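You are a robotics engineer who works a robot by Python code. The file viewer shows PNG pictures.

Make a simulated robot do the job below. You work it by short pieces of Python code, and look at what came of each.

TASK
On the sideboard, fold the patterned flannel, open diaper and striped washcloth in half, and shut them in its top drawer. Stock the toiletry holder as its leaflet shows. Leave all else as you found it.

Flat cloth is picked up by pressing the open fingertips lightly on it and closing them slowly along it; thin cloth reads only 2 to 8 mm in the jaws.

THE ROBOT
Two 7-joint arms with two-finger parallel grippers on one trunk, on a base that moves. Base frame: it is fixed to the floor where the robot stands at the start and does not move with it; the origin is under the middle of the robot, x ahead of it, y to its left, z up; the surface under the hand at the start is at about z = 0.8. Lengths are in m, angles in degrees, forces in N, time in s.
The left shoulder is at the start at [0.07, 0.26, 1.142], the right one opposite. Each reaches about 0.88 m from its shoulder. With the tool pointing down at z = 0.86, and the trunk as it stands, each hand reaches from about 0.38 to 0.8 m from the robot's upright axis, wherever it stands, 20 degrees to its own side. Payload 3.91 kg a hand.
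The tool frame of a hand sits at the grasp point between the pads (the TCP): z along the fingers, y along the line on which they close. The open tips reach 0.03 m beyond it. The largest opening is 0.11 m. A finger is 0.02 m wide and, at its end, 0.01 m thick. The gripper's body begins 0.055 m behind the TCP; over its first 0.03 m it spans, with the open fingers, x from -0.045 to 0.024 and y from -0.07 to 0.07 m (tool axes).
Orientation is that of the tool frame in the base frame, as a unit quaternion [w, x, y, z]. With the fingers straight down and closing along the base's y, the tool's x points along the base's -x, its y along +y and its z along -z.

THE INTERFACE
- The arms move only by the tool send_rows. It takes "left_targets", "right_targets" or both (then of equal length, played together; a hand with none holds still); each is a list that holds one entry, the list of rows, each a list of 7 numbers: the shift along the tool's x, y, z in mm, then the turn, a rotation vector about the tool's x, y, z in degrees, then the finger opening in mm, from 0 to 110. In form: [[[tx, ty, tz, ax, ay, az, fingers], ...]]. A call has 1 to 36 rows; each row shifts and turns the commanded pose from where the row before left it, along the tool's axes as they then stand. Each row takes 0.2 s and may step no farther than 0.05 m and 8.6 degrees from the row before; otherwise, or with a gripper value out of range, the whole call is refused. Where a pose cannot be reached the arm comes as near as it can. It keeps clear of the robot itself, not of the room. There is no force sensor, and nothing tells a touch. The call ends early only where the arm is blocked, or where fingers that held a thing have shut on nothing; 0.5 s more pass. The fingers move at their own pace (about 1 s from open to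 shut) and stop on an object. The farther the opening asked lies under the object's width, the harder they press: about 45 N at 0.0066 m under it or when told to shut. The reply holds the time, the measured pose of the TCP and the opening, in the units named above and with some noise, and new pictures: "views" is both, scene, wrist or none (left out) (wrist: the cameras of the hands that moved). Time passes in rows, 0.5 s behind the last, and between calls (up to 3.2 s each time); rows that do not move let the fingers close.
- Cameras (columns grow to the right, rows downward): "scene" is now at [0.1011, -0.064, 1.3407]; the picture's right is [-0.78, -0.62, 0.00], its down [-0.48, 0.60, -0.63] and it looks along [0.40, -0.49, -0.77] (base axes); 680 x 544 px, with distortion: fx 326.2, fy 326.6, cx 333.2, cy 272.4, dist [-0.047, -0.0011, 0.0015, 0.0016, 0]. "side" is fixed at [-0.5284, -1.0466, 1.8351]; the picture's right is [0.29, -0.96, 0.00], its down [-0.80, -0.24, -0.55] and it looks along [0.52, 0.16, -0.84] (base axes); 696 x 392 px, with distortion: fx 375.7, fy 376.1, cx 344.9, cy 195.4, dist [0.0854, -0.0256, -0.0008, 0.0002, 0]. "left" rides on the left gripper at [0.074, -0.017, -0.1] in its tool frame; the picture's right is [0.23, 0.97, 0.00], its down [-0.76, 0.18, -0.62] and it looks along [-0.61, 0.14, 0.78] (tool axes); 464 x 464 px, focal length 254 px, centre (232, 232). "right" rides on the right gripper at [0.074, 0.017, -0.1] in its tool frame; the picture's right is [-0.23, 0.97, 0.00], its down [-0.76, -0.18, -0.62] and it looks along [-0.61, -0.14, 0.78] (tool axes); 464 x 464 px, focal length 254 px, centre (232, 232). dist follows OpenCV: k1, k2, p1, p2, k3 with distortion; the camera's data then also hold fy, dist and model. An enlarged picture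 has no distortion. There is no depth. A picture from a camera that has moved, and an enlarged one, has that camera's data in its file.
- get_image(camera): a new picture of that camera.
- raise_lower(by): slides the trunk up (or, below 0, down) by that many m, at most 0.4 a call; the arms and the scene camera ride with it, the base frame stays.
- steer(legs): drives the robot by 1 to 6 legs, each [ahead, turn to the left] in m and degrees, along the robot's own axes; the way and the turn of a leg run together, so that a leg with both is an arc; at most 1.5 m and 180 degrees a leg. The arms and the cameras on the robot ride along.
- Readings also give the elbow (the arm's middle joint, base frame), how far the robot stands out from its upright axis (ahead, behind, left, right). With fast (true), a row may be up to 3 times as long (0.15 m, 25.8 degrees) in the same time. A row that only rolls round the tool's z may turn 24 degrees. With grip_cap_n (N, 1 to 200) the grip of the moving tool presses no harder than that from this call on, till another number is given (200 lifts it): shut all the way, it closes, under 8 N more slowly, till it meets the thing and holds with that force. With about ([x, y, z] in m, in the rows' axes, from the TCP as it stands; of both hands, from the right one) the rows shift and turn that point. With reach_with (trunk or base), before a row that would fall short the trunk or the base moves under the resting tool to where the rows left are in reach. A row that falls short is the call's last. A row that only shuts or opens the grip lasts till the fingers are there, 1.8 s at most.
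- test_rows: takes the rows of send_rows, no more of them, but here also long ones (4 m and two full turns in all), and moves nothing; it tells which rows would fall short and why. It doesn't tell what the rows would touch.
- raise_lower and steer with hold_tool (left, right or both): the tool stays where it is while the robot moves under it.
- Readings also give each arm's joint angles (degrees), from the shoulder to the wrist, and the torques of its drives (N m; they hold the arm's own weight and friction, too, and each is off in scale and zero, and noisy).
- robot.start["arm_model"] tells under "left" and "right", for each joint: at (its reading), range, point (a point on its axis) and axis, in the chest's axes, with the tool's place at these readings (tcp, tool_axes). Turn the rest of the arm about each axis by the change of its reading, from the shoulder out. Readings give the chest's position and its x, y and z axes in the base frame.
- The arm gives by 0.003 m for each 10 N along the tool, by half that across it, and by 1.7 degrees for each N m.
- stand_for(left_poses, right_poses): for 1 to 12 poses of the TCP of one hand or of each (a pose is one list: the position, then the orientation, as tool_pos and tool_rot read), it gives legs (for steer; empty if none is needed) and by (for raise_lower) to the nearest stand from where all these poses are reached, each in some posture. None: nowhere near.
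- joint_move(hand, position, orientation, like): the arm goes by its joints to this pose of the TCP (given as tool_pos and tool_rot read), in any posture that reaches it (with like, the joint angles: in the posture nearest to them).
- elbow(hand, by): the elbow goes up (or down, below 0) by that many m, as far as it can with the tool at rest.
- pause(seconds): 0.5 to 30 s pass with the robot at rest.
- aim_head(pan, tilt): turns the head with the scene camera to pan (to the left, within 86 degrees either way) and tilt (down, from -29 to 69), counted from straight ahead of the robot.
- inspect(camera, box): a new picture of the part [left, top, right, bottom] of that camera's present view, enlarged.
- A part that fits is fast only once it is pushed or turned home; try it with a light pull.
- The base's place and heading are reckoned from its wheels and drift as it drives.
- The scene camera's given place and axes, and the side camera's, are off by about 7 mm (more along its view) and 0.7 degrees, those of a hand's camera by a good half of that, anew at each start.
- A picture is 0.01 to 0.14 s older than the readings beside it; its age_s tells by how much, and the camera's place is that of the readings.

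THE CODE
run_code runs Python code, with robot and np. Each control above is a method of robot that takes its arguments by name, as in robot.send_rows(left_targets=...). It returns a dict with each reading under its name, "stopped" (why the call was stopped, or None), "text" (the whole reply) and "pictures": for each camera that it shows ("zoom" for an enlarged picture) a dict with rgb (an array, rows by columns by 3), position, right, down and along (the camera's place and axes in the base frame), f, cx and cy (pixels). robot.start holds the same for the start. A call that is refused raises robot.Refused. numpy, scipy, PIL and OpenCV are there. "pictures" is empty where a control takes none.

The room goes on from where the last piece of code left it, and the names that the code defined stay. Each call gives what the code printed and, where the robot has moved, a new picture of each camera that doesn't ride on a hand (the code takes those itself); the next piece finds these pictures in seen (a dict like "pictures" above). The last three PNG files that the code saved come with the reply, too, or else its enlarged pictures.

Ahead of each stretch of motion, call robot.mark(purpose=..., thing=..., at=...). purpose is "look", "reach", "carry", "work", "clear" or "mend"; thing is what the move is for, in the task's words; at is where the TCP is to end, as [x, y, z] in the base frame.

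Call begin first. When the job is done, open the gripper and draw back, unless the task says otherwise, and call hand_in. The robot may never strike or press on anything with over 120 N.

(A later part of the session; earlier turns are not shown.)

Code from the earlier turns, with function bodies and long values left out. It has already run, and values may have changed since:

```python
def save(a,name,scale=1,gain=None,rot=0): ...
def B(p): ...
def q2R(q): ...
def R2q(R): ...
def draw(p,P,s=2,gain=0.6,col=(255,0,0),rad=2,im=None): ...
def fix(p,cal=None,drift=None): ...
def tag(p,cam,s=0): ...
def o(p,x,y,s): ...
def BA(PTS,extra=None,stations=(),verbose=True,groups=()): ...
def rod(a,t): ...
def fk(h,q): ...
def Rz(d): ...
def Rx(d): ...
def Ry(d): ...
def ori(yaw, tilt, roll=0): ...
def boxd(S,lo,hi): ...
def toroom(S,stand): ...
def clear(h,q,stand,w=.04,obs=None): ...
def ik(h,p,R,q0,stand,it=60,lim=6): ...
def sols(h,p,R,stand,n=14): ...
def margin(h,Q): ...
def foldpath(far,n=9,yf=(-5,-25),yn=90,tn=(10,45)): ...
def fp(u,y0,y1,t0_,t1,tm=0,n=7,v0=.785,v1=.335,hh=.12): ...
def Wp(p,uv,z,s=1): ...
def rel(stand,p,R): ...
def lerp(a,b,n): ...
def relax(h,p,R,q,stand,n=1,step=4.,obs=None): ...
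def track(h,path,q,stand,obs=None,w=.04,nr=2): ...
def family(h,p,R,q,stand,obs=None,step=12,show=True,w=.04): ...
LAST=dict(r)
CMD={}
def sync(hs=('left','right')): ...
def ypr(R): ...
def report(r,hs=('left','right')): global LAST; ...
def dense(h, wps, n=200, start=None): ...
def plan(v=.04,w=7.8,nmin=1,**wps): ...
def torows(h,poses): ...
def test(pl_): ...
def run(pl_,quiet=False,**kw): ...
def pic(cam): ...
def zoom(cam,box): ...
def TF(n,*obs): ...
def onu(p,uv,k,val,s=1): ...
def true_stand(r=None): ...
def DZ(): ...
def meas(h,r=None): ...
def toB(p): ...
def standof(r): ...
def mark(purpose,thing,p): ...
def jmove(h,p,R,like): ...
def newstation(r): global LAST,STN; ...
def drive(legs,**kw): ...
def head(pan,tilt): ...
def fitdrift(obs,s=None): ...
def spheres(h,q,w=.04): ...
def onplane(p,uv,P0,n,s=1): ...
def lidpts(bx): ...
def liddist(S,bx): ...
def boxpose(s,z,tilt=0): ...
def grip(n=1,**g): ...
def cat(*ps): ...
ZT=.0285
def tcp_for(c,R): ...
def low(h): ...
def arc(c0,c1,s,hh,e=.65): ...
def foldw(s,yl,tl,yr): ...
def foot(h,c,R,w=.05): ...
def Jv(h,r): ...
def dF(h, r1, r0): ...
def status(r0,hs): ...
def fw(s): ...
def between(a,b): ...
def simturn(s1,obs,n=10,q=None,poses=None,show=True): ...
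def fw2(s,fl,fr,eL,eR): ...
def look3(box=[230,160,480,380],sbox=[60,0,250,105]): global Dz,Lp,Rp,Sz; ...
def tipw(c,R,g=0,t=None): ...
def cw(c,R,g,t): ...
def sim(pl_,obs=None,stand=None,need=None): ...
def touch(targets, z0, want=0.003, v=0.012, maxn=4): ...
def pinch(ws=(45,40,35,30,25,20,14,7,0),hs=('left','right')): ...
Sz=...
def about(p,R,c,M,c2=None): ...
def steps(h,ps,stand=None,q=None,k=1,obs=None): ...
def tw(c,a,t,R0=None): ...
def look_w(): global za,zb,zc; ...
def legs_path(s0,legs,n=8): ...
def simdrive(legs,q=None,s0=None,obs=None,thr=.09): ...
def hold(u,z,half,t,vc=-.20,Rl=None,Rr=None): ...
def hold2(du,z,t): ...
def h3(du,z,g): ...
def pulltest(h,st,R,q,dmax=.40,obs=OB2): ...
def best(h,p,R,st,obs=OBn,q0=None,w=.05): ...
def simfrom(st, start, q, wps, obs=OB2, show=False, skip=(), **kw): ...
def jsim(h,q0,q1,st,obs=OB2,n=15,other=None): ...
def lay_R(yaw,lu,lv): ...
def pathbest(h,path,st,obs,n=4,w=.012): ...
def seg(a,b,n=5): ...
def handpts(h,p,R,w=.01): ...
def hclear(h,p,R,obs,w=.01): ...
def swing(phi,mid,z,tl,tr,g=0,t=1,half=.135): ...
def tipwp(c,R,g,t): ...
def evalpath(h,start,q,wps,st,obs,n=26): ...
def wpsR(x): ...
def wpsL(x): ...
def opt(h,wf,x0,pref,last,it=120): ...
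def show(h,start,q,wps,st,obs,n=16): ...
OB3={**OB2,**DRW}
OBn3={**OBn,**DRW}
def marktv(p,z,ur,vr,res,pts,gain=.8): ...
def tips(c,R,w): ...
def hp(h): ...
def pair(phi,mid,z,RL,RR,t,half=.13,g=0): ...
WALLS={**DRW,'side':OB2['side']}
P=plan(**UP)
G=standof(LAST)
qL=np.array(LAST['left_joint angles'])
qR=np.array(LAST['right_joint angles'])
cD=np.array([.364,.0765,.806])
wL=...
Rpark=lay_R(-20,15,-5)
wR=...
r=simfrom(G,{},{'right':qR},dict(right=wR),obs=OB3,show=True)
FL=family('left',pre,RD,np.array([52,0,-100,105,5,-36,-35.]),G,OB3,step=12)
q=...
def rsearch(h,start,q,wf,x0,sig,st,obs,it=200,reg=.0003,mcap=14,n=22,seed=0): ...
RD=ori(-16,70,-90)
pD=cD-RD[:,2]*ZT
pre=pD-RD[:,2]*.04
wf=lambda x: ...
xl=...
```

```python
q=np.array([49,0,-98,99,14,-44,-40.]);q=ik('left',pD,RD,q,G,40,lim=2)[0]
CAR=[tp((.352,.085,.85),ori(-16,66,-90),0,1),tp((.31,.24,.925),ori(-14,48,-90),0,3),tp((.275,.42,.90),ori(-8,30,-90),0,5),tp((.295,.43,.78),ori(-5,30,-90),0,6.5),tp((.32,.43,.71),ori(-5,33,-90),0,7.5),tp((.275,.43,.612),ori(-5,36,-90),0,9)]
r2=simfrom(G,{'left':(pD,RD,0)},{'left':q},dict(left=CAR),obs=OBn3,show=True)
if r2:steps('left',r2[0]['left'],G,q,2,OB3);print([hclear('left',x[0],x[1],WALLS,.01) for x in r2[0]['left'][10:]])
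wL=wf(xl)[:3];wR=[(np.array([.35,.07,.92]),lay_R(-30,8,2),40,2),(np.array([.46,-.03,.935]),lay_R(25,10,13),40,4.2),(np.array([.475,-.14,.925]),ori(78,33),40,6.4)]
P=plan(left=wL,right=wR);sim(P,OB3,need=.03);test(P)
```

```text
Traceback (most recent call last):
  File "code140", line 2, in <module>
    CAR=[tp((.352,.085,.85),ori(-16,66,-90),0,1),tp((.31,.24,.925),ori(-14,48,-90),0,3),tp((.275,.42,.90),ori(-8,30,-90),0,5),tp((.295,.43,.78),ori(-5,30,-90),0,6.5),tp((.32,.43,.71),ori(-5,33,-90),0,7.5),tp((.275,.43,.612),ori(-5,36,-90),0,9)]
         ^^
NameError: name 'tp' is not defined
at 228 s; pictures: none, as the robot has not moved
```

```python
def tp(c,R,g,t):return (np.array(c,float)-R[:,2]*ZT,R,g,t)
CAR=[tp((.352,.085,.85),ori(-16,66,-90),0,1),tp((.31,.24,.925),ori(-14,48,-90),0,3),tp((.275,.42,.90),ori(-8,30,-90),0,5),tp((.295,.43,.78),ori(-5,30,-90),0,6.5),tp((.32,.43,.71),ori(-5,33,-90),0,7.5),tp((.275,.43,.612),ori(-5,36,-90),0,9)]
r2=simfrom(G,{'left':(pD,RD,0)},{'left':q},dict(left=CAR),obs=OBn3,show=True)
if r2:steps('left',r2[0]['left'],G,q,2,OB3);print([hclear('left',x[0],x[1],WALLS,.01) for x in r2[0]['left'][10:]])
wL=wf(xl)[:3];wR=[(np.array([.35,.07,.92]),lay_R(-30,8,2),40,2),(np.array([.46,-.03,.935]),lay_R(25,10,13),40,4.2),(np.array([.475,-.14,.925]),ori(78,33),40,6.4)]
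P=plan(left=wL,right=wR);sim(P,OB3,need=.03);test(P)
```

```text
left 20 [ 48.  22. -75.  73. -35. -24. -28.] (0.013, 'dL') m 2 elb [-0.13  0.48  0.91]
0 [0.334 0.085 0.834] [ 50.   0. -96. 102.   8. -49. -36.] 0.0001 dP 0.052 elb [-0.02  0.38  0.9 ]
2 [0.316 0.123 0.895] [ 55.   1. -76. 112. -39. -58.  -5.] 0.0002 dP 0.086 elb [-0.01  0.41  0.93]
4 [0.301 0.188 0.931] [ 64.   4. -66. 115. -70. -49.  21.] 0.0002 chest 0.116 elb [0.   0.44 0.99]
6 [0.286 0.261 0.944] [ 70.  11. -62. 113. -78. -37.  26.] 0.0001 chest 0.143 elb [-0.02  0.48  1.03]
8 [0.273 0.337 0.94 ] [ 72.  17. -60. 108. -81. -28.  21.] 0.0 chest 0.163 elb [-0.05  0.51  1.04]
10 [0.262 0.411 0.93 ] [ 76.  22. -62.  99. -82. -21.  15.] 0.0 chest 0.177 elb [-0.07  0.53  1.07]
12 [0.269 0.429 0.865] [ 71.  21. -65.  91. -77. -25.   8.] 0.0 side 0.128 elb [-0.07  0.52  1.03]
14 [0.285 0.431 0.79 ] [ 64.  19. -68.  83. -65. -28.  -3.] 0.0001 side 0.066 elb [-0.08  0.51  0.99]
16 [0.303 0.431 0.717] [ 58.  17. -71.  73. -50. -27. -17.] 0.0001 side 0.041 elb [-0.08  0.48  0.95]
18 [0.271 0.431 0.649] [ 50.  20. -74.  73. -37. -25. -26.] 0.0 dL 0.014 elb [-0.11  0.48  0.91]
19 [0.258 0.431 0.635] [ 48.  22. -75.  73. -35. -24. -28.] 0.0 dL 0.013 elb [-0.13  0.48  0.91]
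[(0.14, 'side'), (0.117, 'side'), (0.088, 'side'), (0.067, 'side'), (0.057, 'side'), (0.042, 'side'), (0.038, 'side'), (0.034, 'dL'), (0.016, 'dL'), (0.015, 'dL')]
sim left 25 (array([ 47.,   4., -97., 108.,  16., -48., -44.]), (0.04, 'dP'), 20)
sim right 25 (array([ 118.,  105., -108.,  128.,  -69.,    6.,  -98.]), (0.063, 'shelf'), 5)
  between arms 0.234
test: every row is in reach
at 228 s; pictures: scene, side
```

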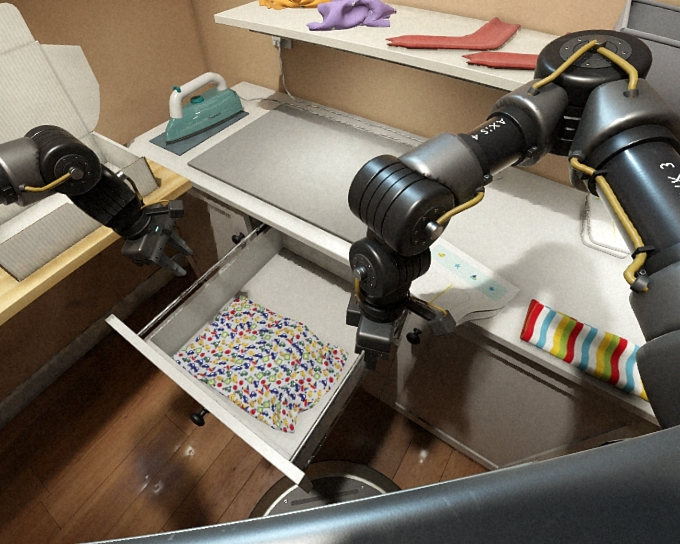

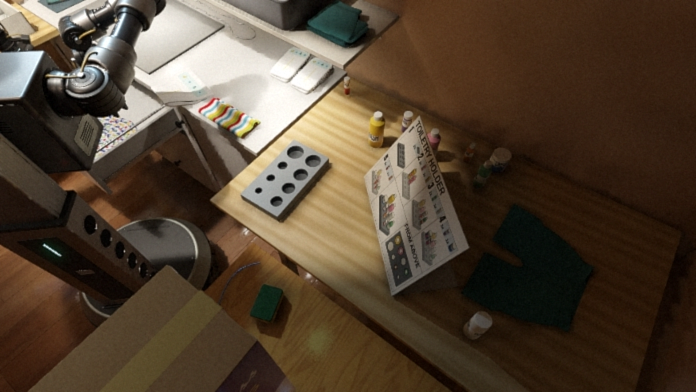

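```python
mark('reach','diaper',pD);run(P)
look3([380,230,540,360],[120,55,230,125])
Lp=pic('left');save(draw(fix(Lp),[B(cD),B([.341,.082,.812])],2,0.8,(255,0,0),3),'a.png')
```

```text
t 234.0 stopped None stand [-0.122 -0.032 43.535  1.141]
  left [0.3024 0.0944 0.8295] [-16.1  70.  -89.8] err [0.3 0.2 0.1] 0.2 grip 0.0542 
     q [ 47.    4.6 -97.  108.   15.4 -48.5 -44.4] elb [-0.07  0.39  0.88] chest 0.063 
     tq [15.31, -4.95, 7.33, 8.51, 1.24, 0.78, -0.06]
  right [ 0.475  -0.1406  0.9253] [78.1 33.1  0. ] err [ 0.  -0.6  0.3] 0.1 grip 0.0382 
     q [ 124.2  105.  -111.5  128.6  -71.6    5.7  -97.6] elb [ 0.31 -0.48  1.09] shelf 0.089 
     tq [3.66, -9.12, 7.82, 0.25, 1.08, 0.15, 0.0]
at 234 s; pictures: scene, side, b.png, c.png, a.png
```

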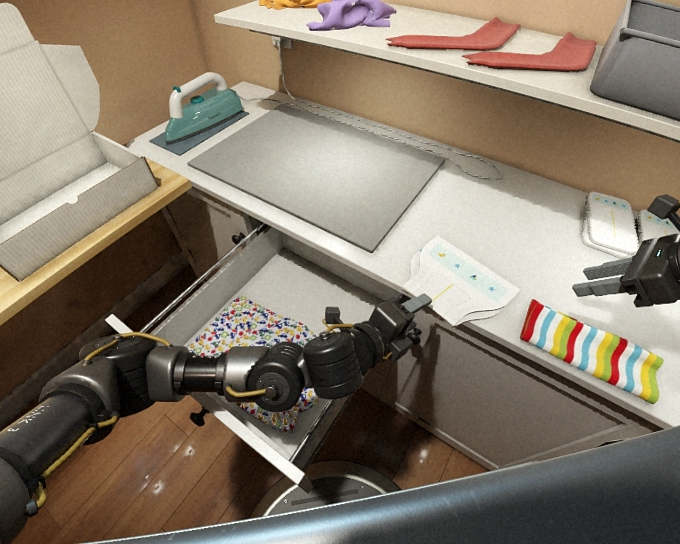

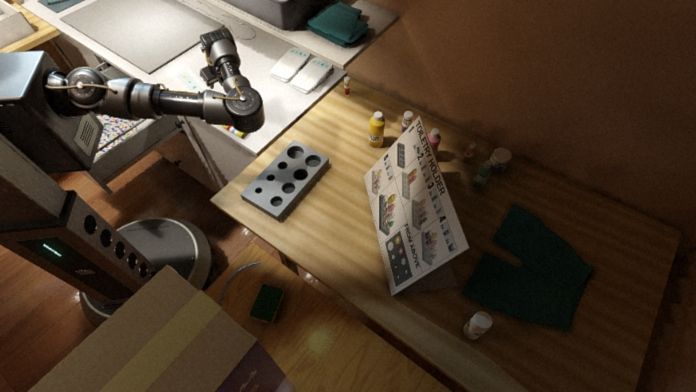

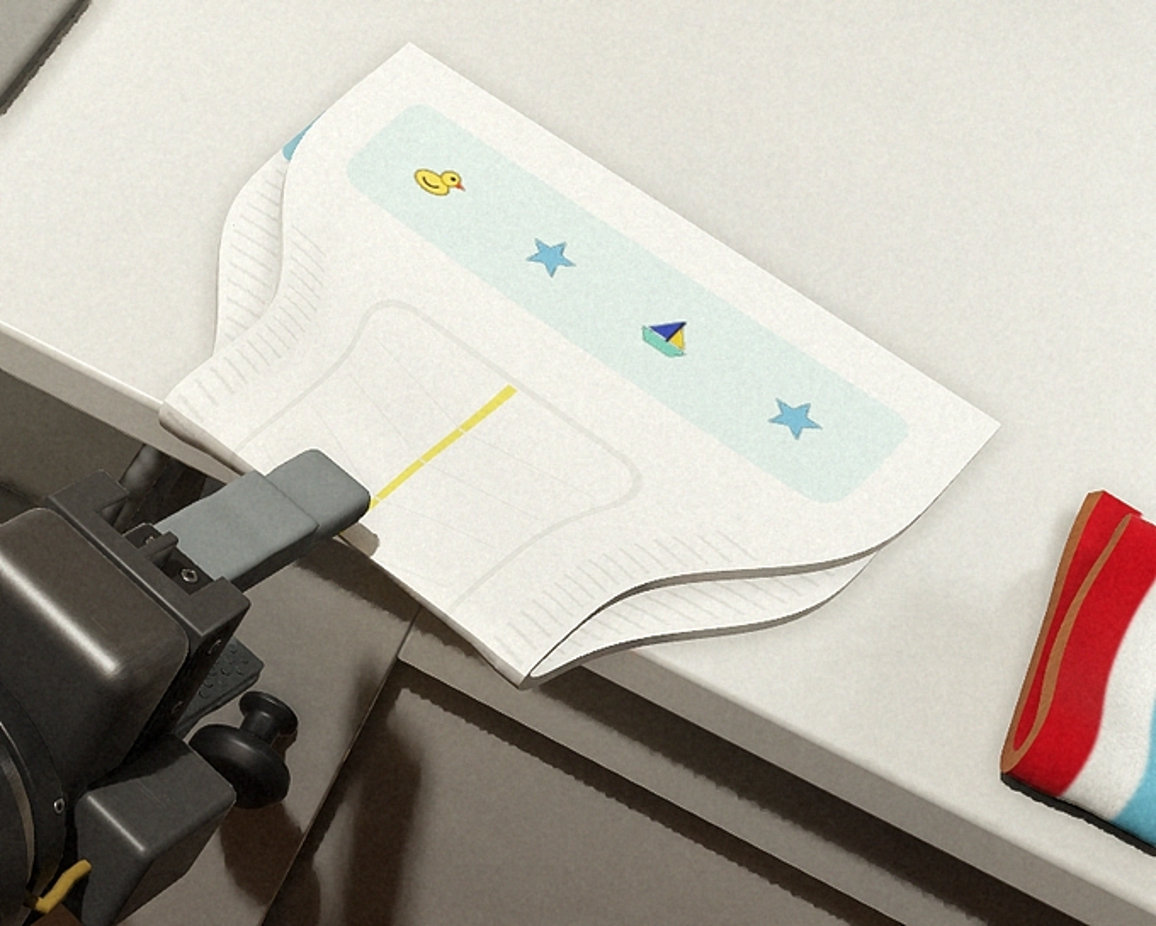

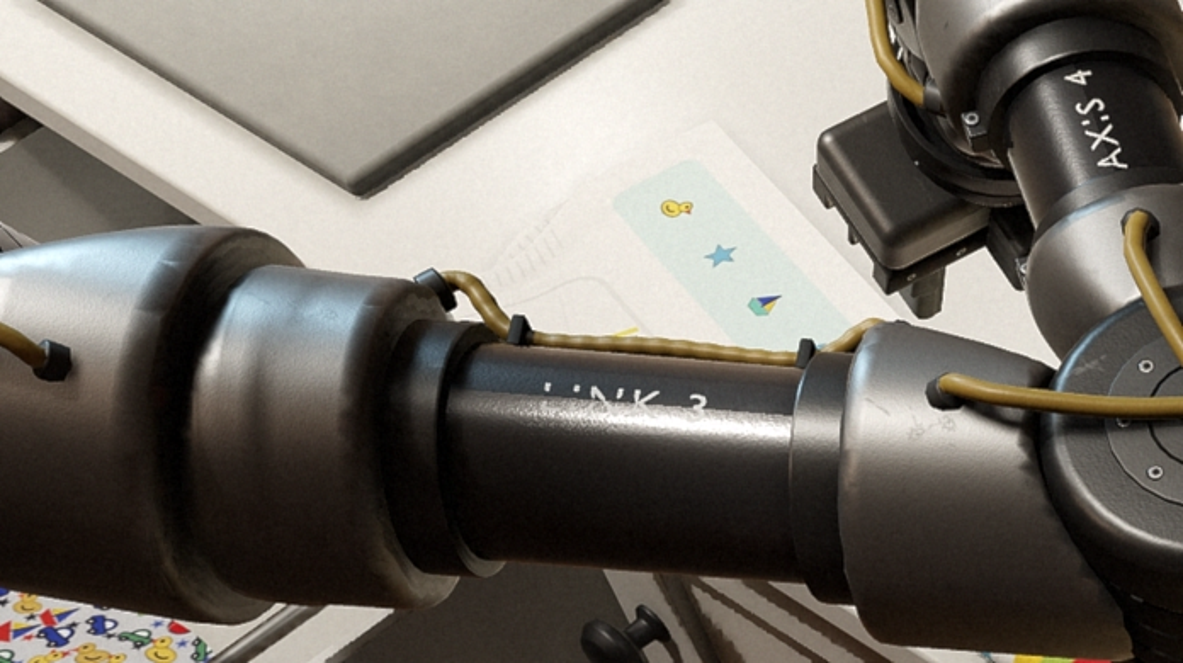

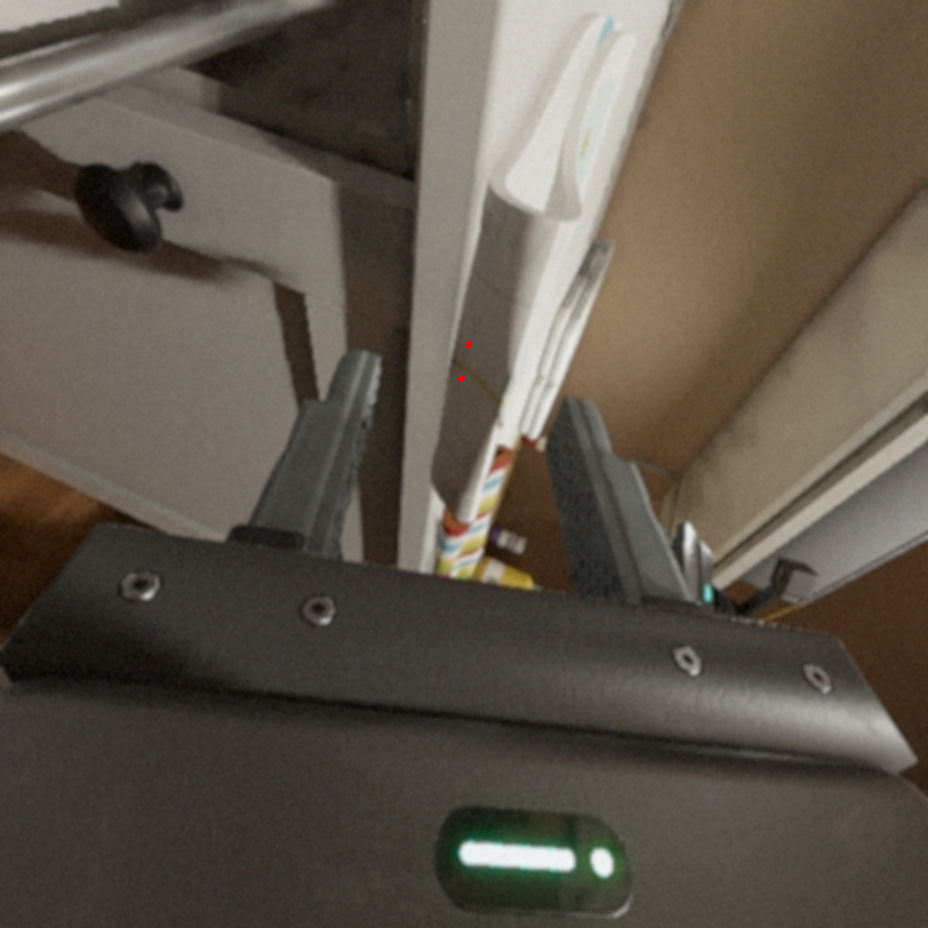

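```python
TF('apexL',o(Lp,572,216,2),o(Sz,163,405,1.7));TF('apexM',o(Lp,503,403,2),o(Sz,342,531,1.7));TF('apexR',o(Lp,463,518,2),o(Sz,527,682,1.7))
print('loop low',onu(Lp,(497,187),1,.135,2),onu(Lp,(455,360),1,.078,2),'edge',onu(Lp,(489,150),0,.373,2),onu(Lp,(428,150),0,.373,2))
```

```text
apexL [0.3508 0.1366 0.8296] [0.0009, 0.0009]
apexM [0.341  0.0791 0.8279] [0.0005, 0.0005]
apexR [0.3277 0.0231 0.8265] [0.0001, 0.0001]
loop low [0.358 0.135 0.808] [0.3521 0.078  0.8056] edge [0.373  0.1368 0.7997] [0.373  0.1317 0.7812]
at 234 s; pictures: none, as the robot has not moved
```

```python
cD=np.array([.3645,.074,.811]);pD=cD-RD[:,2]*ZT
run(plan(v=.016,left=[(pD,RD,56)]),quiet=True);r0=LAST
run(grip(left=0),quiet=True,grip_cap_n=25);status(r0,['left'])
look3([380,210,540,340],[120,55,230,125])
```

```text
left tip [0.3673 0.0827 0.8114] err [ 0.2 -0.3  0.5] dF [-3.   1.4  1.1] grip 0.0048
at 238 s; pictures: scene, side, a.png, b.png, c.png
```

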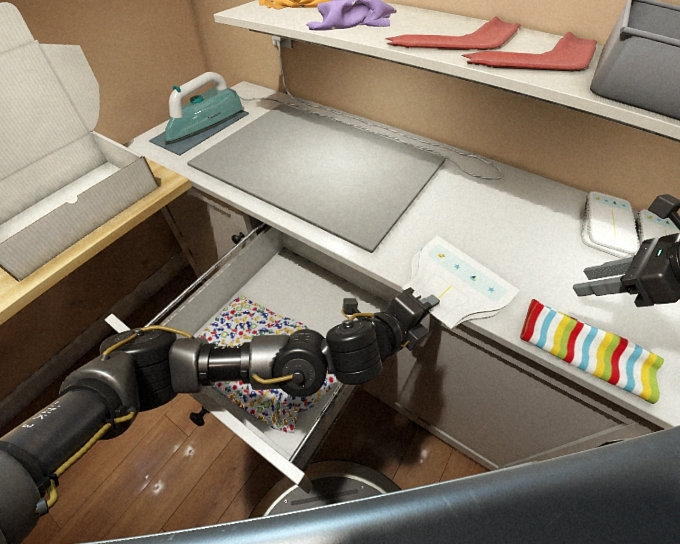

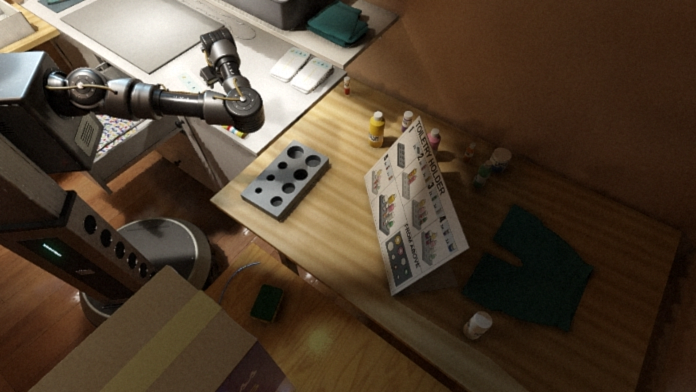

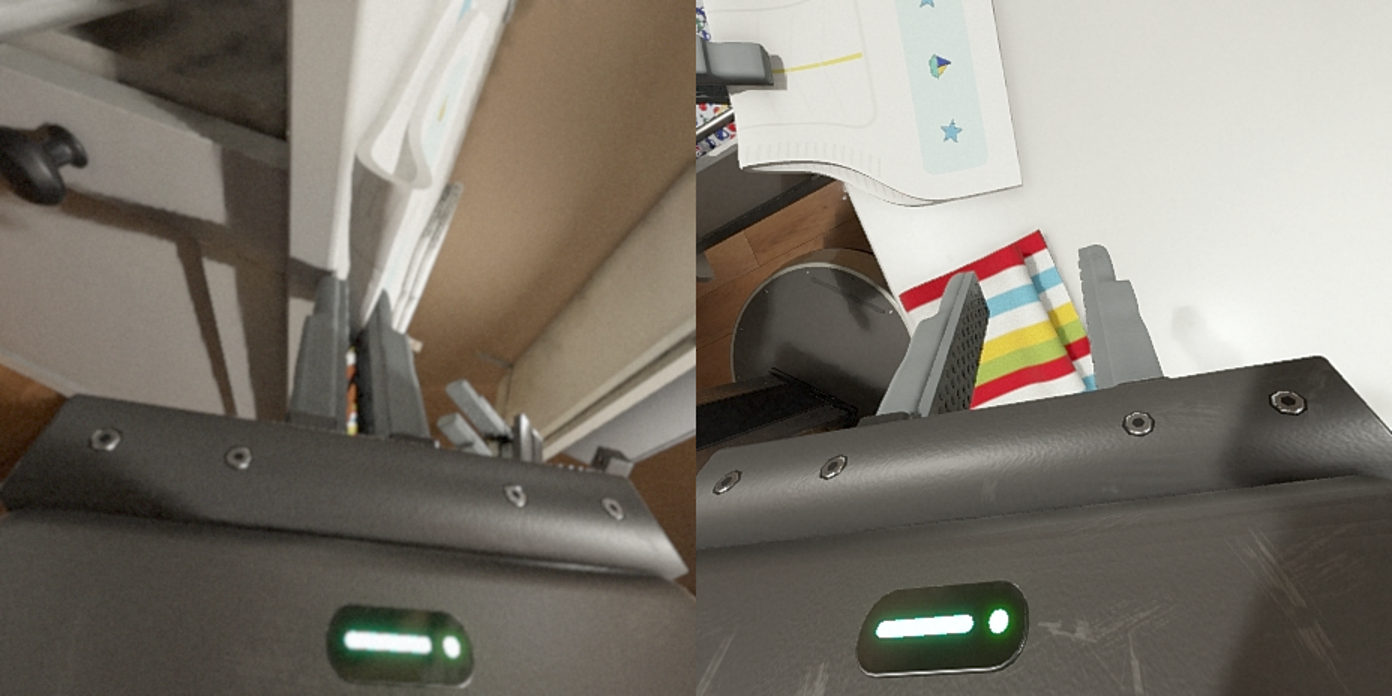

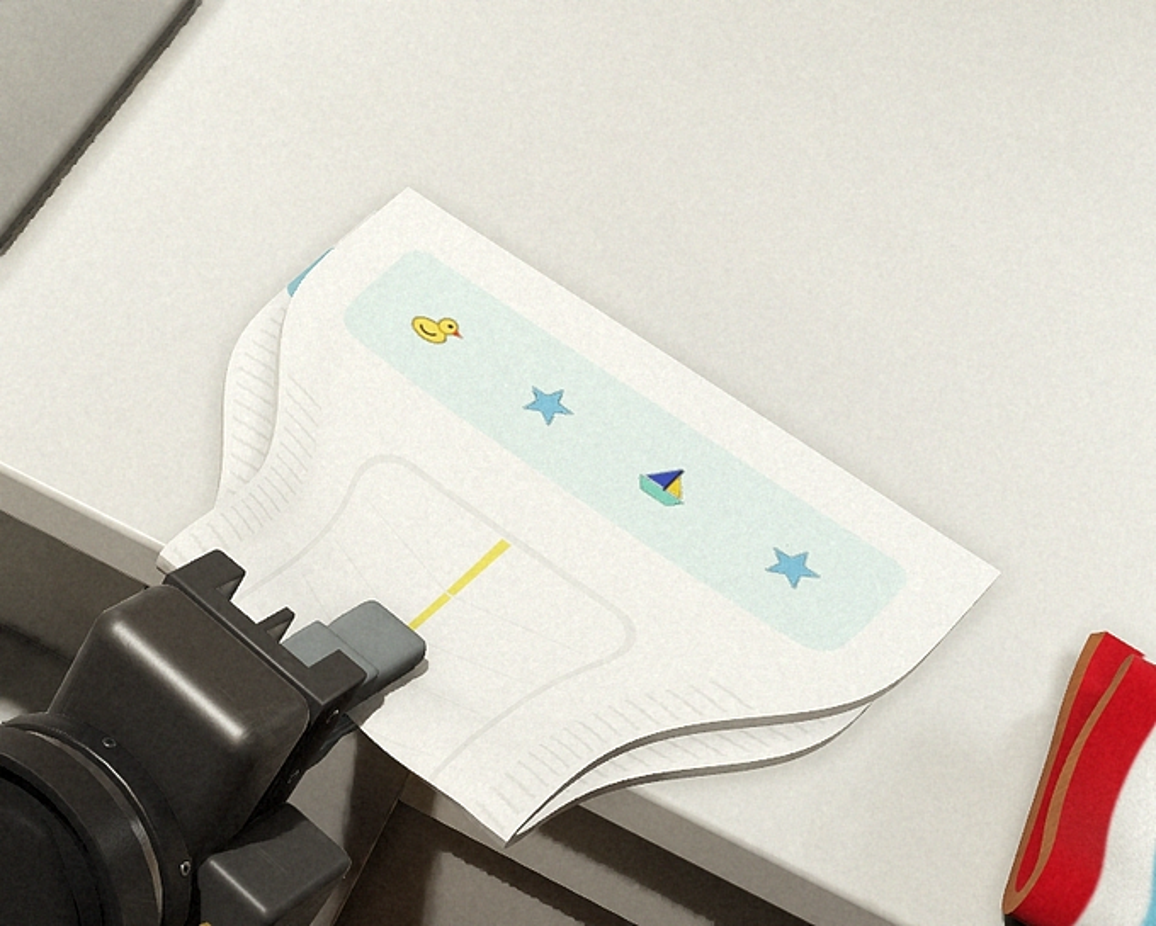

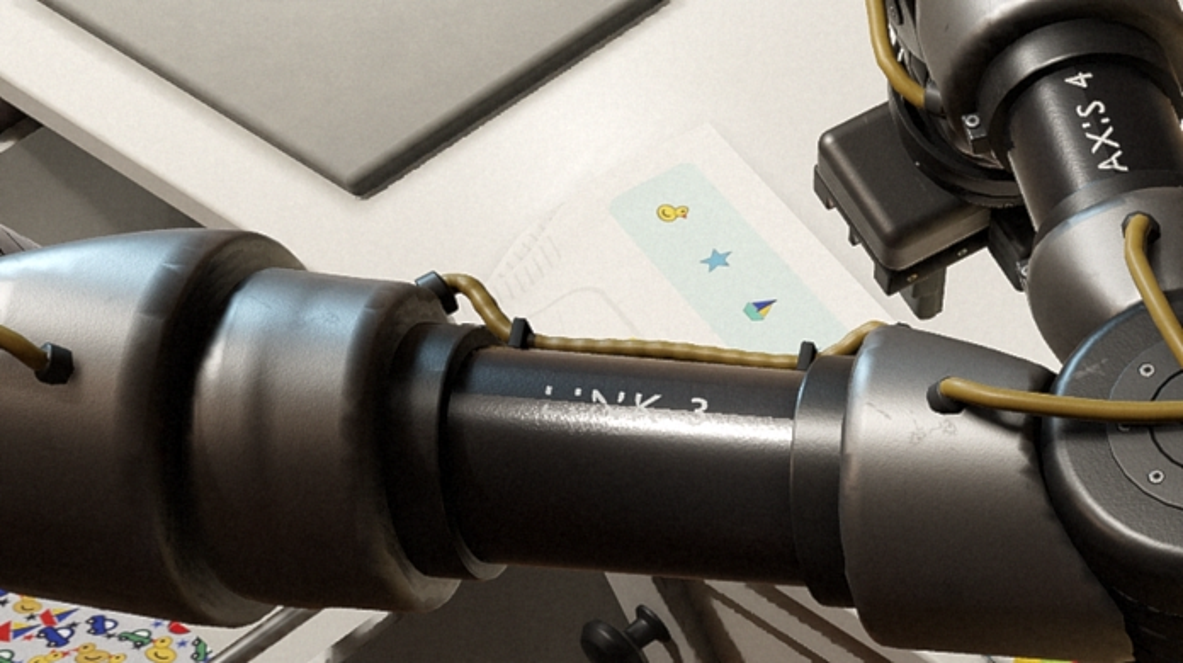

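```python
mark('carry','diaper',[.26,.42,.635])
CAR=[tp((.358,.078,.86),ori(-16,68,-90),0,1),tp((.31,.14,.935),ori(-15,58,-90),0,2.4),tp((.26,.30,.93),ori(-12,45,-90),0,4.2),tp((.25,.415,.86),ori(-8,36,-90),0,6)]
P=plan(v=.033,left=CAR);sim(P,OBn3,need=.03);test(P);run(P)
look3([170,170,400,380],[40,20,200,130])
```

```text
sim left 16 (array([ 66.,  27., -59., 105., -78., -27.,  10.]), (0.044, 'dP'), 2)
  between arms 0.218
test: every row is in reach
t 241.6 stopped None stand [-0.122 -0.032 43.535  1.142]
  left [0.233  0.4171 0.8831] [ -7.6  36.2 -89.8] err [-0.4 -0.2  0. ] 0.3 grip 0.0053 
     q [ 74.8  30.6 -74.5 106.9 -65.3 -22.6  13.8] elb [-0.15  0.55  1.06] side 0.175 
     tq [22.45, 0.67, 9.02, 2.1, 1.21, -0.21, -0.03]
at 242 s; pictures: scene, side, a.png, b.png, c.png
```

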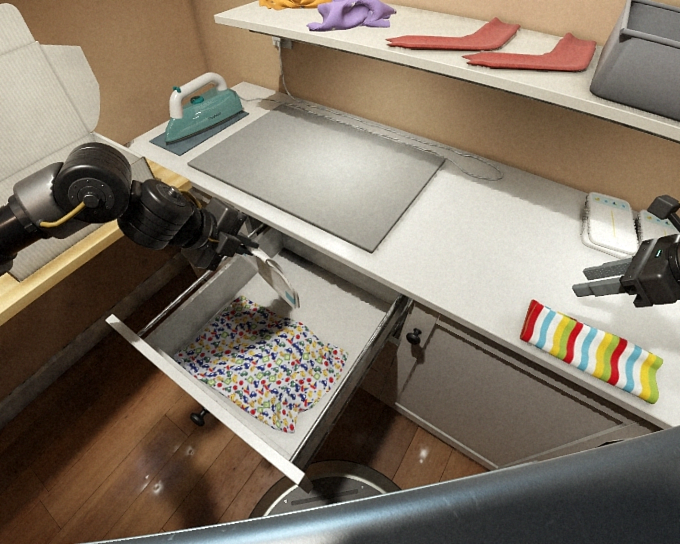

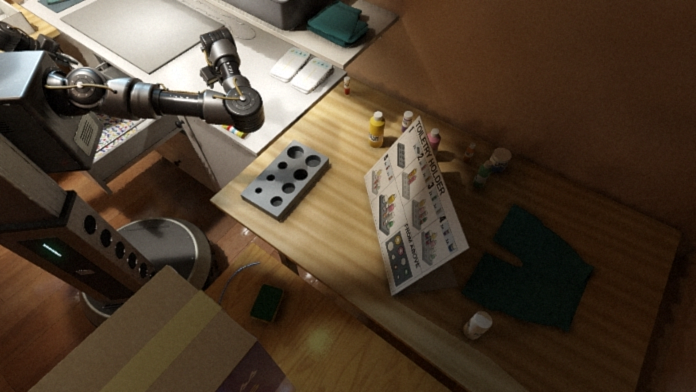

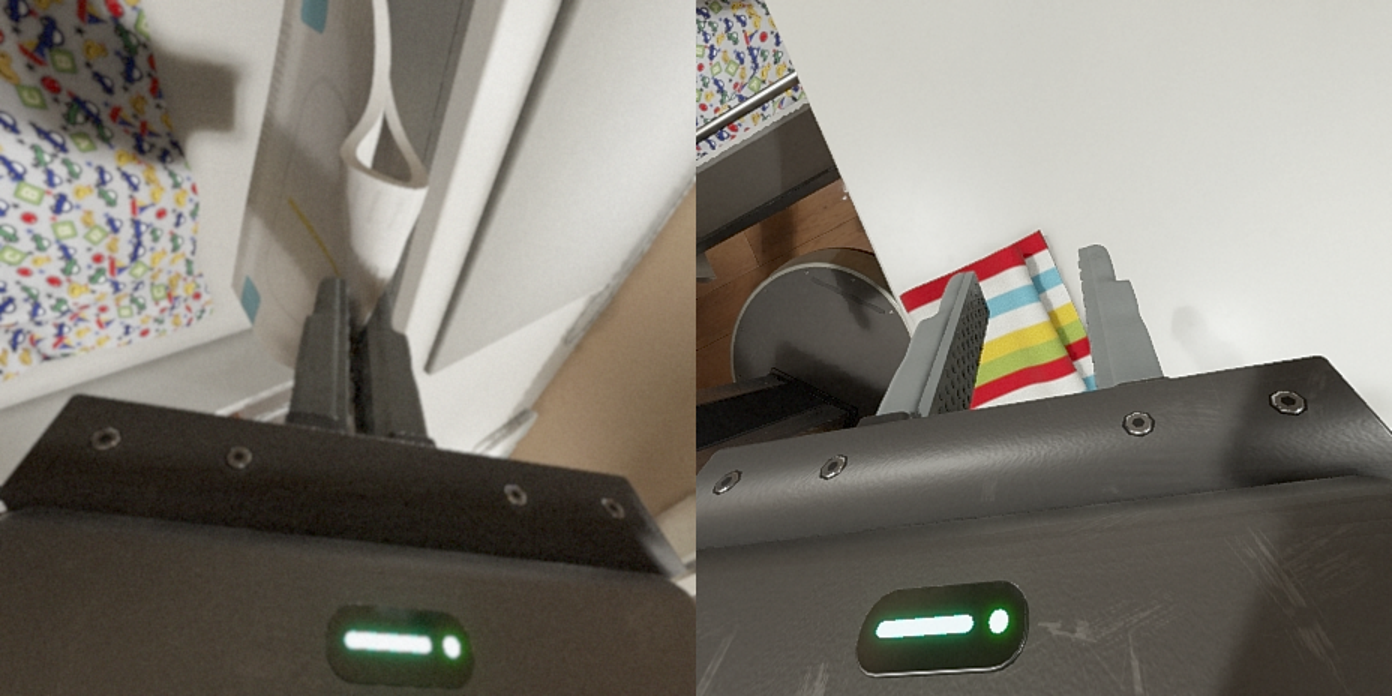

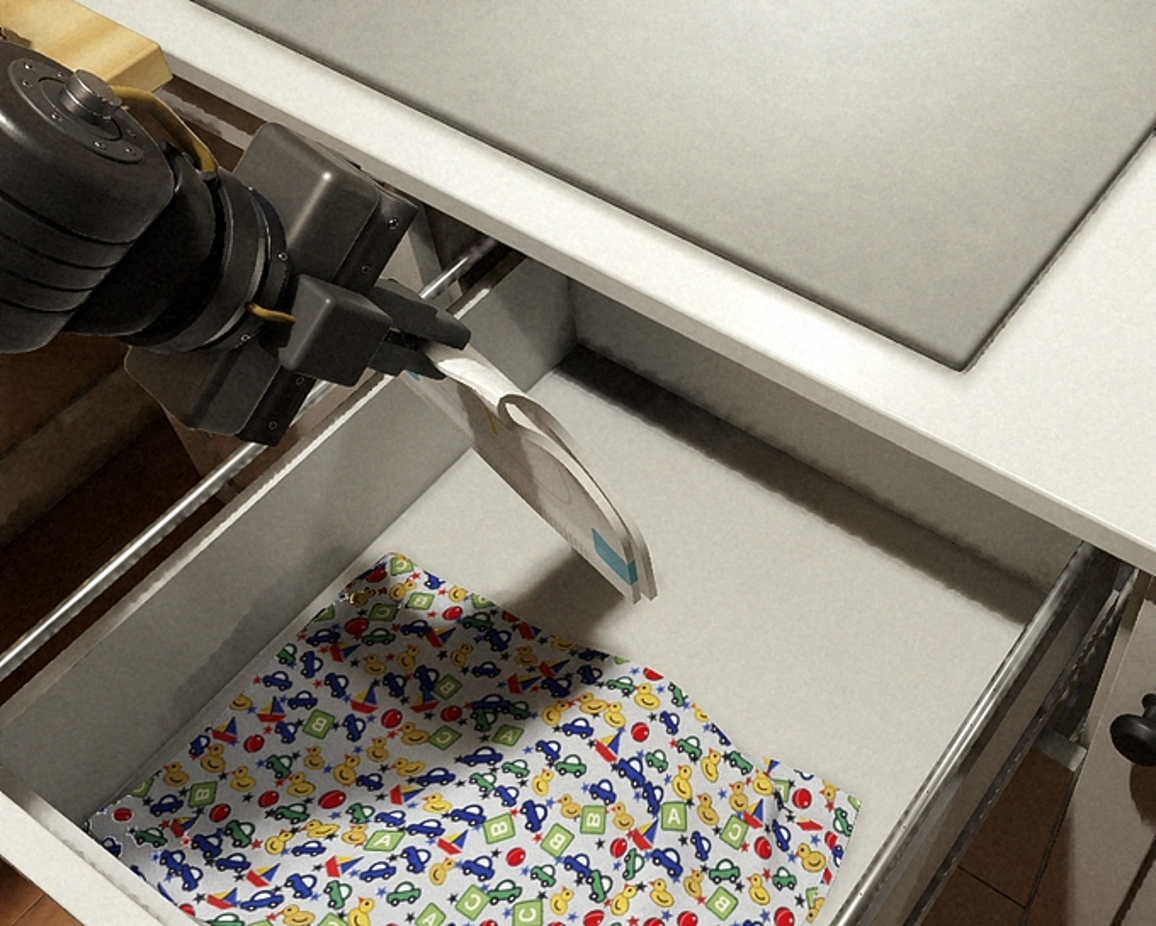

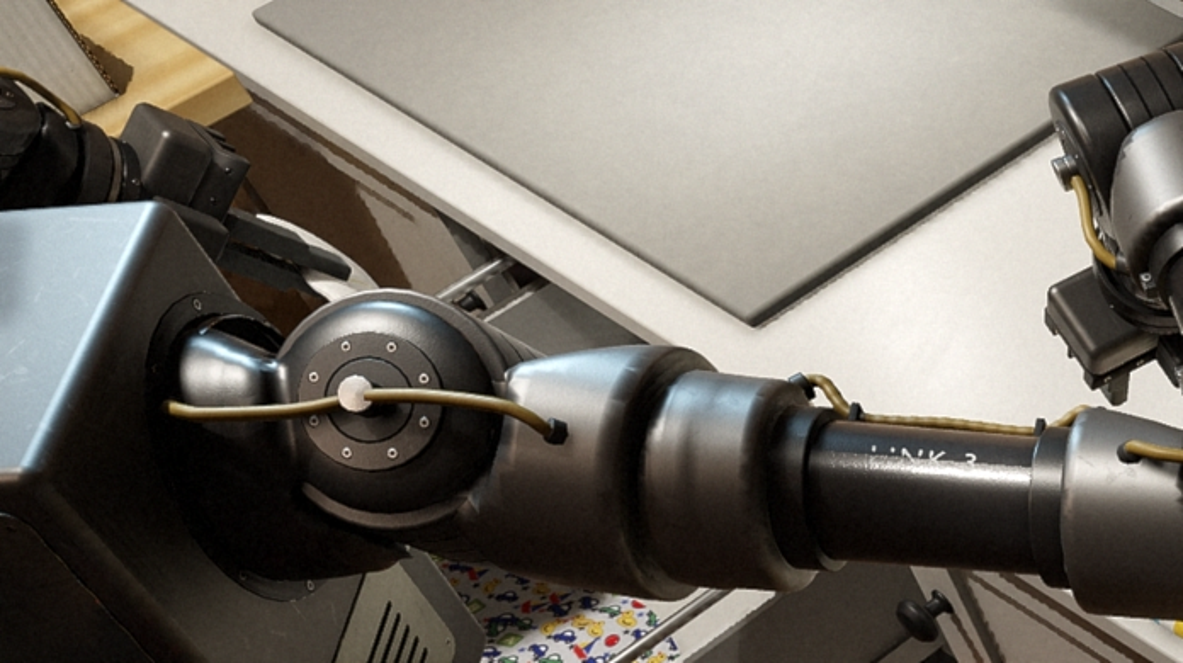

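```python
TF('dR',o(Sz,620,560,1.7),o(Lp,250,298,1.5));TF('dL',o(Sz,412,372,1.7),o(Lp,312,12,1.5))
print(onu(Sz,(640,602),1,.32,1.7),onu(Sz,(640,602),1,.31,1.7),'tip',CMD['left'][0]+CMD['left'][1][:,2]*ZT)
```

```text
dR [0.2565 0.3364 0.7411] [0.0002, 0.0002]
dL [0.283  0.4964 0.7597] [0.0027, 0.0027]
[0.2498 0.32   0.7256] [0.2401 0.31   0.7478] tip [0.25  0.415 0.86 ]
at 242 s; pictures: none, as the robot has not moved
```

```python
LAYD=[tp((.315,.415,.765),ori(-4,35,-90),0,2),tp((.335,.415,.708),ori(-2,35,-90),0,3.2),tp((.30,.415,.69),ori(-2,35,-90),0,4.2),tp((.252,.415,.655),ori(-2,34,-90),0,5.6),tp((.218,.415,.612),ori(-2,33,-90),0,7)]
P=plan(v=.022,left=LAYD);sim(P,OB3,need=.012);print([hclear('left',x[0],x[1],WALLS,.01) for x in P['left'][3:]])
run(P);look3([170,230,400,420],[40,40,200,150])
```

```text
sim left 17 (array([ 52.,  29., -87.,  87., -32., -30., -14.]), (0.024, 'dP'), 19)
  between arms 0.38
[(0.065, 'side'), (0.053, 'side'), (0.043, 'side'), (0.035, 'side'), (0.028, 'side'), (0.023, 'side'), (0.039, 'side'), (0.058, 'side'), (0.063, 'dL'), (0.054, 'dL'), (0.046, 'dL'), (0.04, 'dL'), (0.035, 'dL'), (0.035, 'dL')]
t 246.7 stopped None stand [-0.122 -0.032 43.535  1.141]
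  left [0.2019 0.4149 0.6368] [ -2.1  33.3 -89.8] err [-0.6 -0.6  0.9] 0.4 grip 0.0053 
     q [ 51.6  29.  -86.8  87.9 -31.8 -30.  -14.2] elb [-0.18  0.5   0.93] side 0.14 
     tq [19.02, 2.24, 7.21, 5.05, 1.0, 0.25, -0.04]
at 247 s; pictures: scene, side, a.png, b.png, c.png
```

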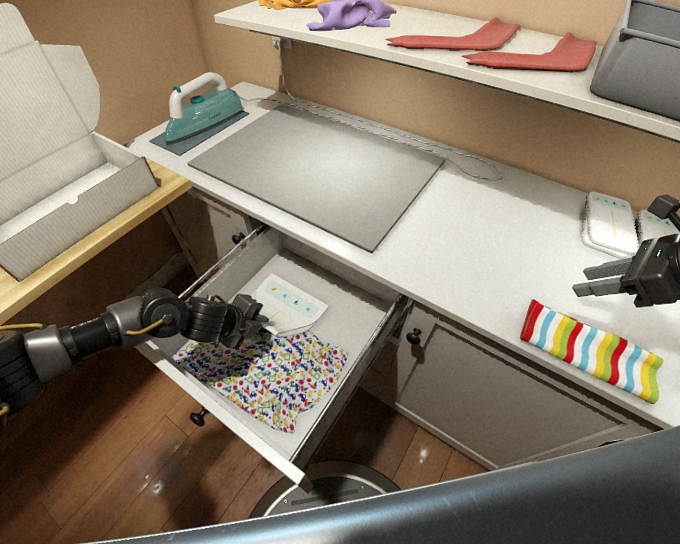

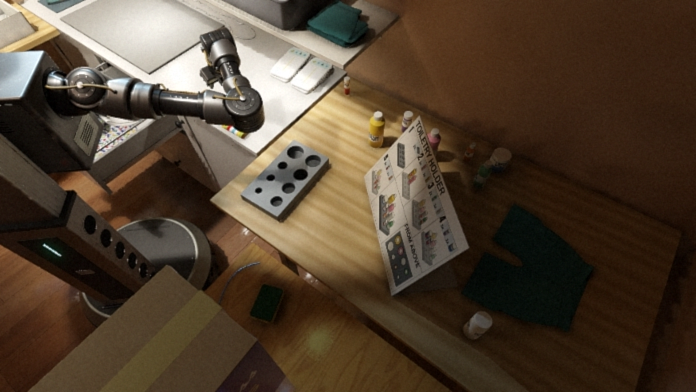

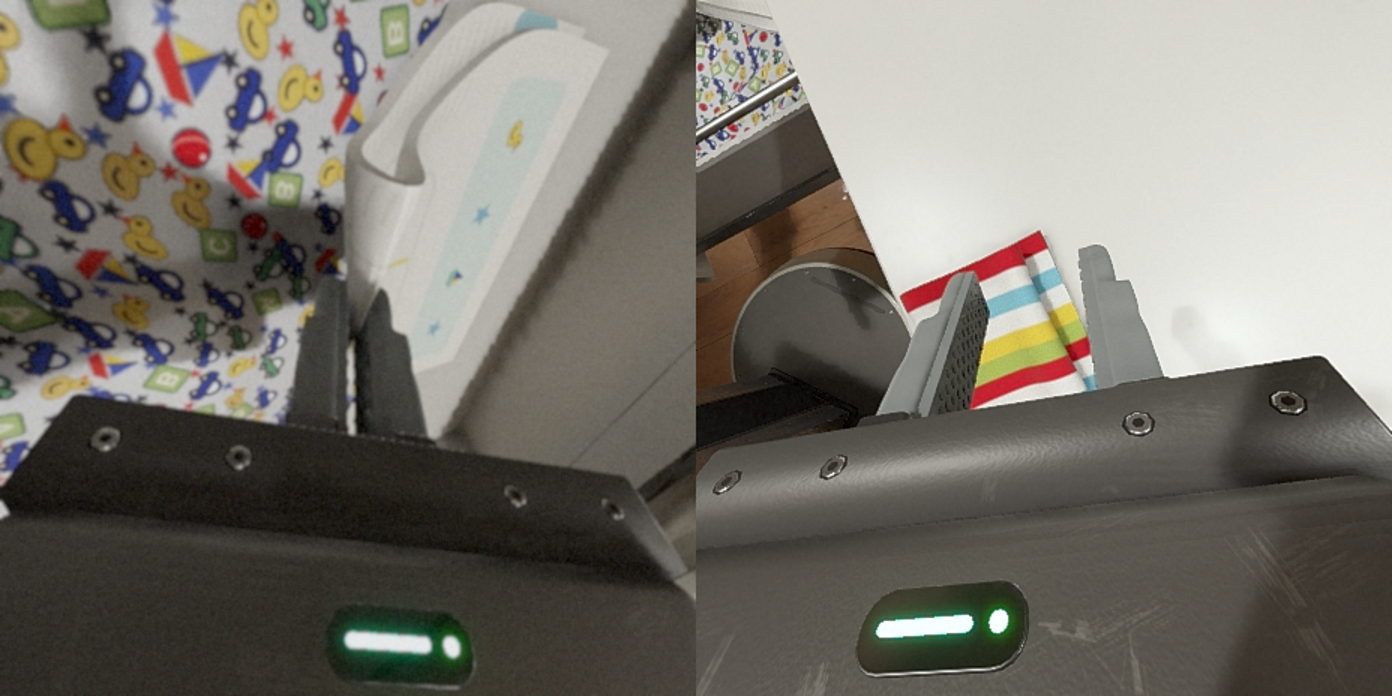

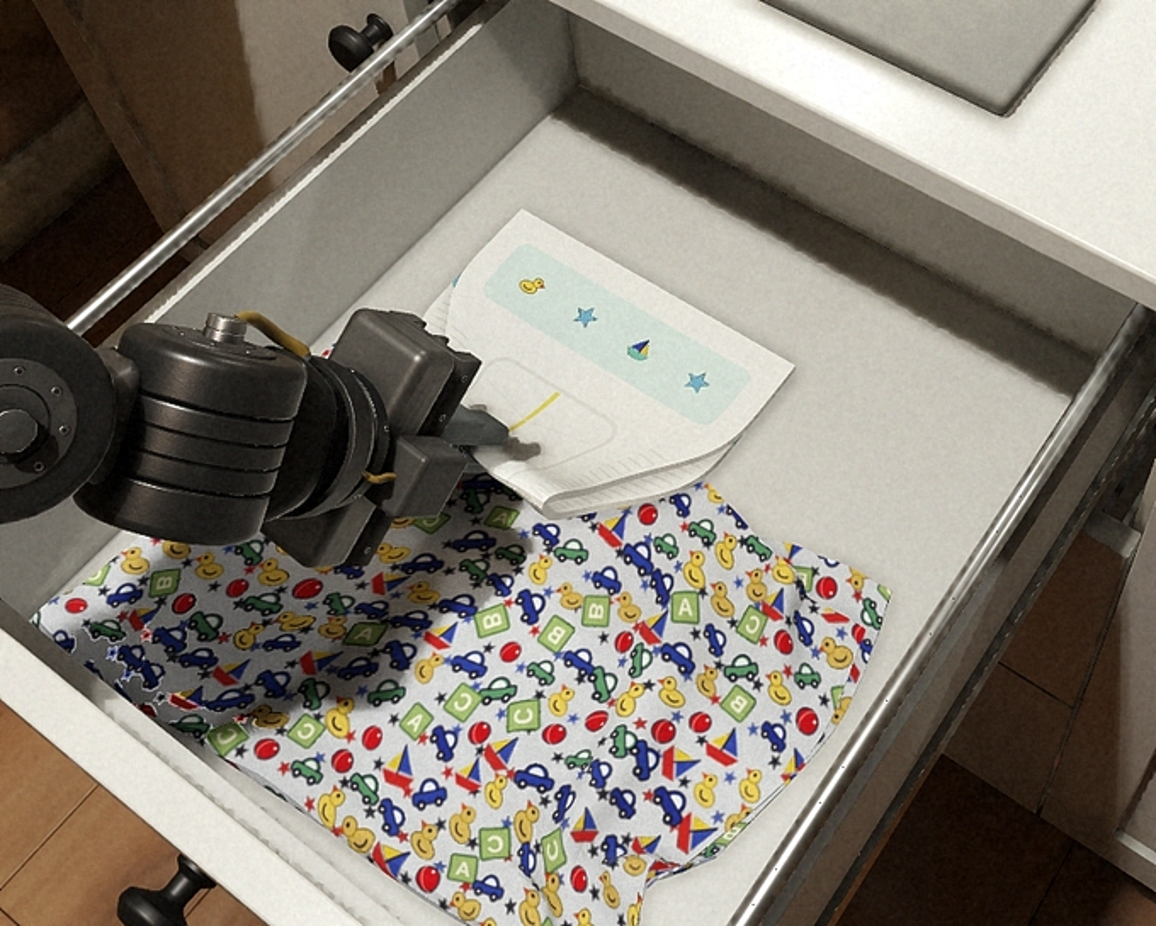

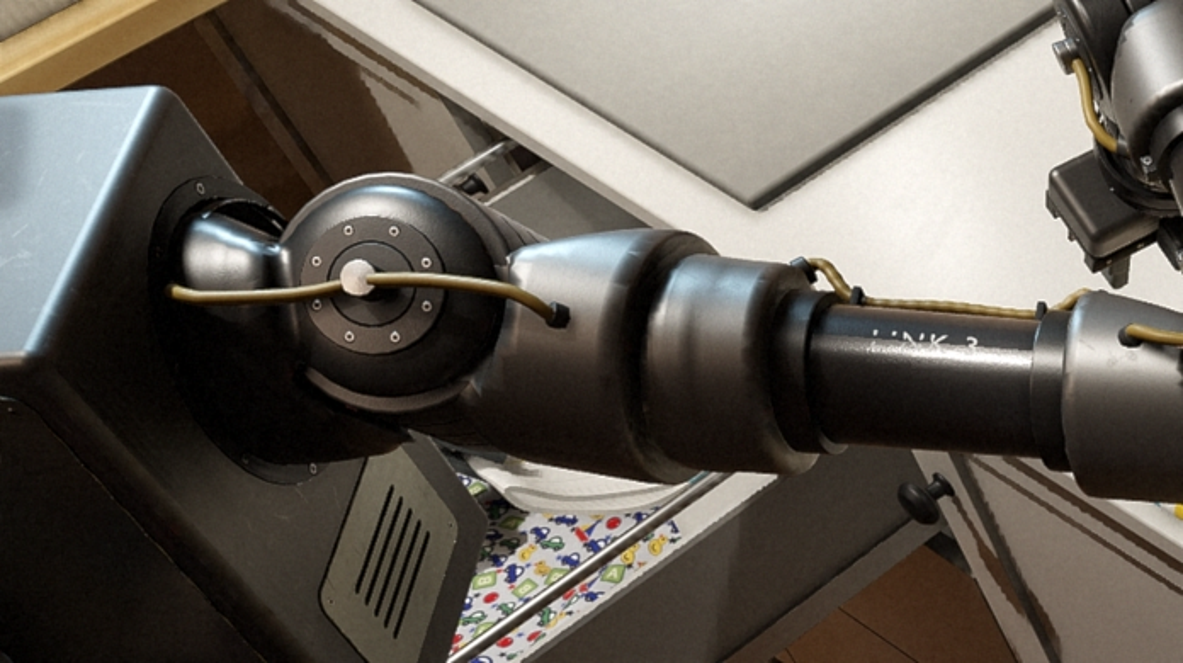

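```python
mark('clear','diaper',[.16,.415,.72])
run(grip(left=46),quiet=True,grip_cap_n=200)
p,R=CMD['left'];P=plan(v=.025,left=[(p-R[:,2]*.03+[-.006,0,0],R,46,1),(np.array([.17,.40,.76]),ori(-10,30,-80),46,3)]);sim(P,OB3,need=.012);run(P)
look3([170,230,400,420],[40,40,200,150])
G=standof(LAST)
for th in(0,10,20):
  for zc in(1.142,):
    st=[G[0],G[1],th,zc];print('heading',th,zc)
    for h,v,yaw,vl in(('left',-.128,-90,.417),('right',-.272,90,.273)):
        R=ori(yaw,35);print(' pick',h,best(h,tcp_for([.395,v,.804],R),R,st,OBn3))
        for u,z in((.10,.70),(.205,.60),(.10,.60)):
            R=lay_R(yaw,-5,np.sign(yaw)*23);print('   lay',u,z,best(h,np.array([u,vl,z])-R[:,2]*.022,R,st,OBn3,w=.01))
```

```text
sim left 7 (array([ 66.,  35., -85., 108., -55., -28.,  -5.]), (0.021, 'dP'), 29)
  between arms 0.38
t 249.5 stopped None stand [-0.122 -0.032 43.535  1.14 ]
  left [0.1696 0.3997 0.7607] [ -9.8  30.1 -79.9] err [-0.4 -0.3  0.7] 0.2 grip 0.0456 
     q [ 66.1  34.8 -86.  109.  -54.4 -28.5  -4.6] elb [-0.19  0.54  1.01] side 0.177 
     tq [20.12, 1.55, 8.51, 3.57, 0.87, 0.03, 0.0]
heading 0 1.142
 pick left (31.6, 'surf', 0.122, 32, array([  81.,    9.,  -95.,   87.,  -49.,   -0., -104.]), array([0.32, 0.25, 1.08]))
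   lay 0.1 0.7 (9.9, 'dP', 0.025, 14, array([  89.,   28.,  133.,  118.,   62.,    2., -142.]), array([0.27, 0.42, 1.11]))
   lay 0.205 0.6 (8.7, 'dL', 0.033, 9, array([  75.,   19.,  138.,   87.,   66.,    0., -110.]), array([0.28, 0.37, 1.03]))
   lay 0.1 0.6 (4.6, 'dF', 0.011, 7, array([  66.,   19.,  133.,   99.,   77.,  -11., -126.]), array([0.26, 0.38, 0.98]))
 pick right (31.6, 'holder', 0.079, 32, array([  94.,   50., -115.,  101.,  -40.,   20., -126.]), array([ 0.21, -0.56,  1.15]))
   lay 0.1 0.7 None
   lay 0.205 0.6 None
   lay 0.1 0.6 None
heading 10 1.142
 pick left (17.6, 'chest', 0.113, 18, array([  82.,   -5.,  -95.,   73.,  -51.,    6., -112.]), array([0.28, 0.24, 1.08]))
   lay 0.1 0.7 None
   lay 0.205 0.6 (11.8, 'dL', 0.033, 12, array([ 74.,   5., 129.,  78.,  72.,  -1., -99.]), array([0.24, 0.35, 1.02]))
   lay 0.1 0.6 (4.6, 'dF', 0.011, 6, array([  68.,    6.,  126.,   94.,   78.,  -10., -117.]), array([0.23, 0.36, 0.99]))
 pick right (26.9, 'leaflet', 0.067, 35, array([  91.,   67., -110.,  109.,  -44.,   16., -127.]), array([ 0.22, -0.58,  1.13]))
   lay 0.1 0.7 None
   lay 0.205 0.6 None
   lay 0.1 0.6 None
heading 20 1.142
 pick left None
   lay 0.1 0.7 (9.9, 'dP', 0.025, 13, array([  91.,   -1.,  134.,  107.,   64.,    6., -123.]), array([0.21, 0.38, 1.13]))
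   lay 0.205 0.6 (12.7, 'dL', 0.033, 13, array([  74.,   38., -125.,   76.,  -40.,   21., -159.]), array([0.06, 0.54, 1.04]))
   lay 0.1 0.6 (4.6, 'dF', 0.011, 6, array([  63.,   54., -109.,   93.,  -48.,    6., -166.]), array([-0.04,  0.58,  1.02]))
 pick right (26.6, 'leaflet', 0.066, 28, array([  97.,   84., -118.,  116.,  -44.,   14., -128.]), array([ 0.22, -0.58,  1.14]))
   lay 0.1 0.7 (8.0, 'dP', 0.025, 8, array([ 56., -15., -90.,  88., -70., -39., -73.]), array([ 0.27, -0.03,  0.94]))
   lay 0.205 0.6 (4.6, 'dR', 0.012, 14, array([  39.,   -9.,  -68.,   63.,  -56.,  -44., -125.]), array([ 0.23, -0.09,  0.86]))
   lay 0.1 0.6 (4.6, 'dF', 0.011, 10, array([ 44., -13., -93.,  74., -52., -41., -98.]), array([ 0.23, -0.06,  0.88]))
at 250 s; pictures: scene, side, a.png, b.png, c.png
```

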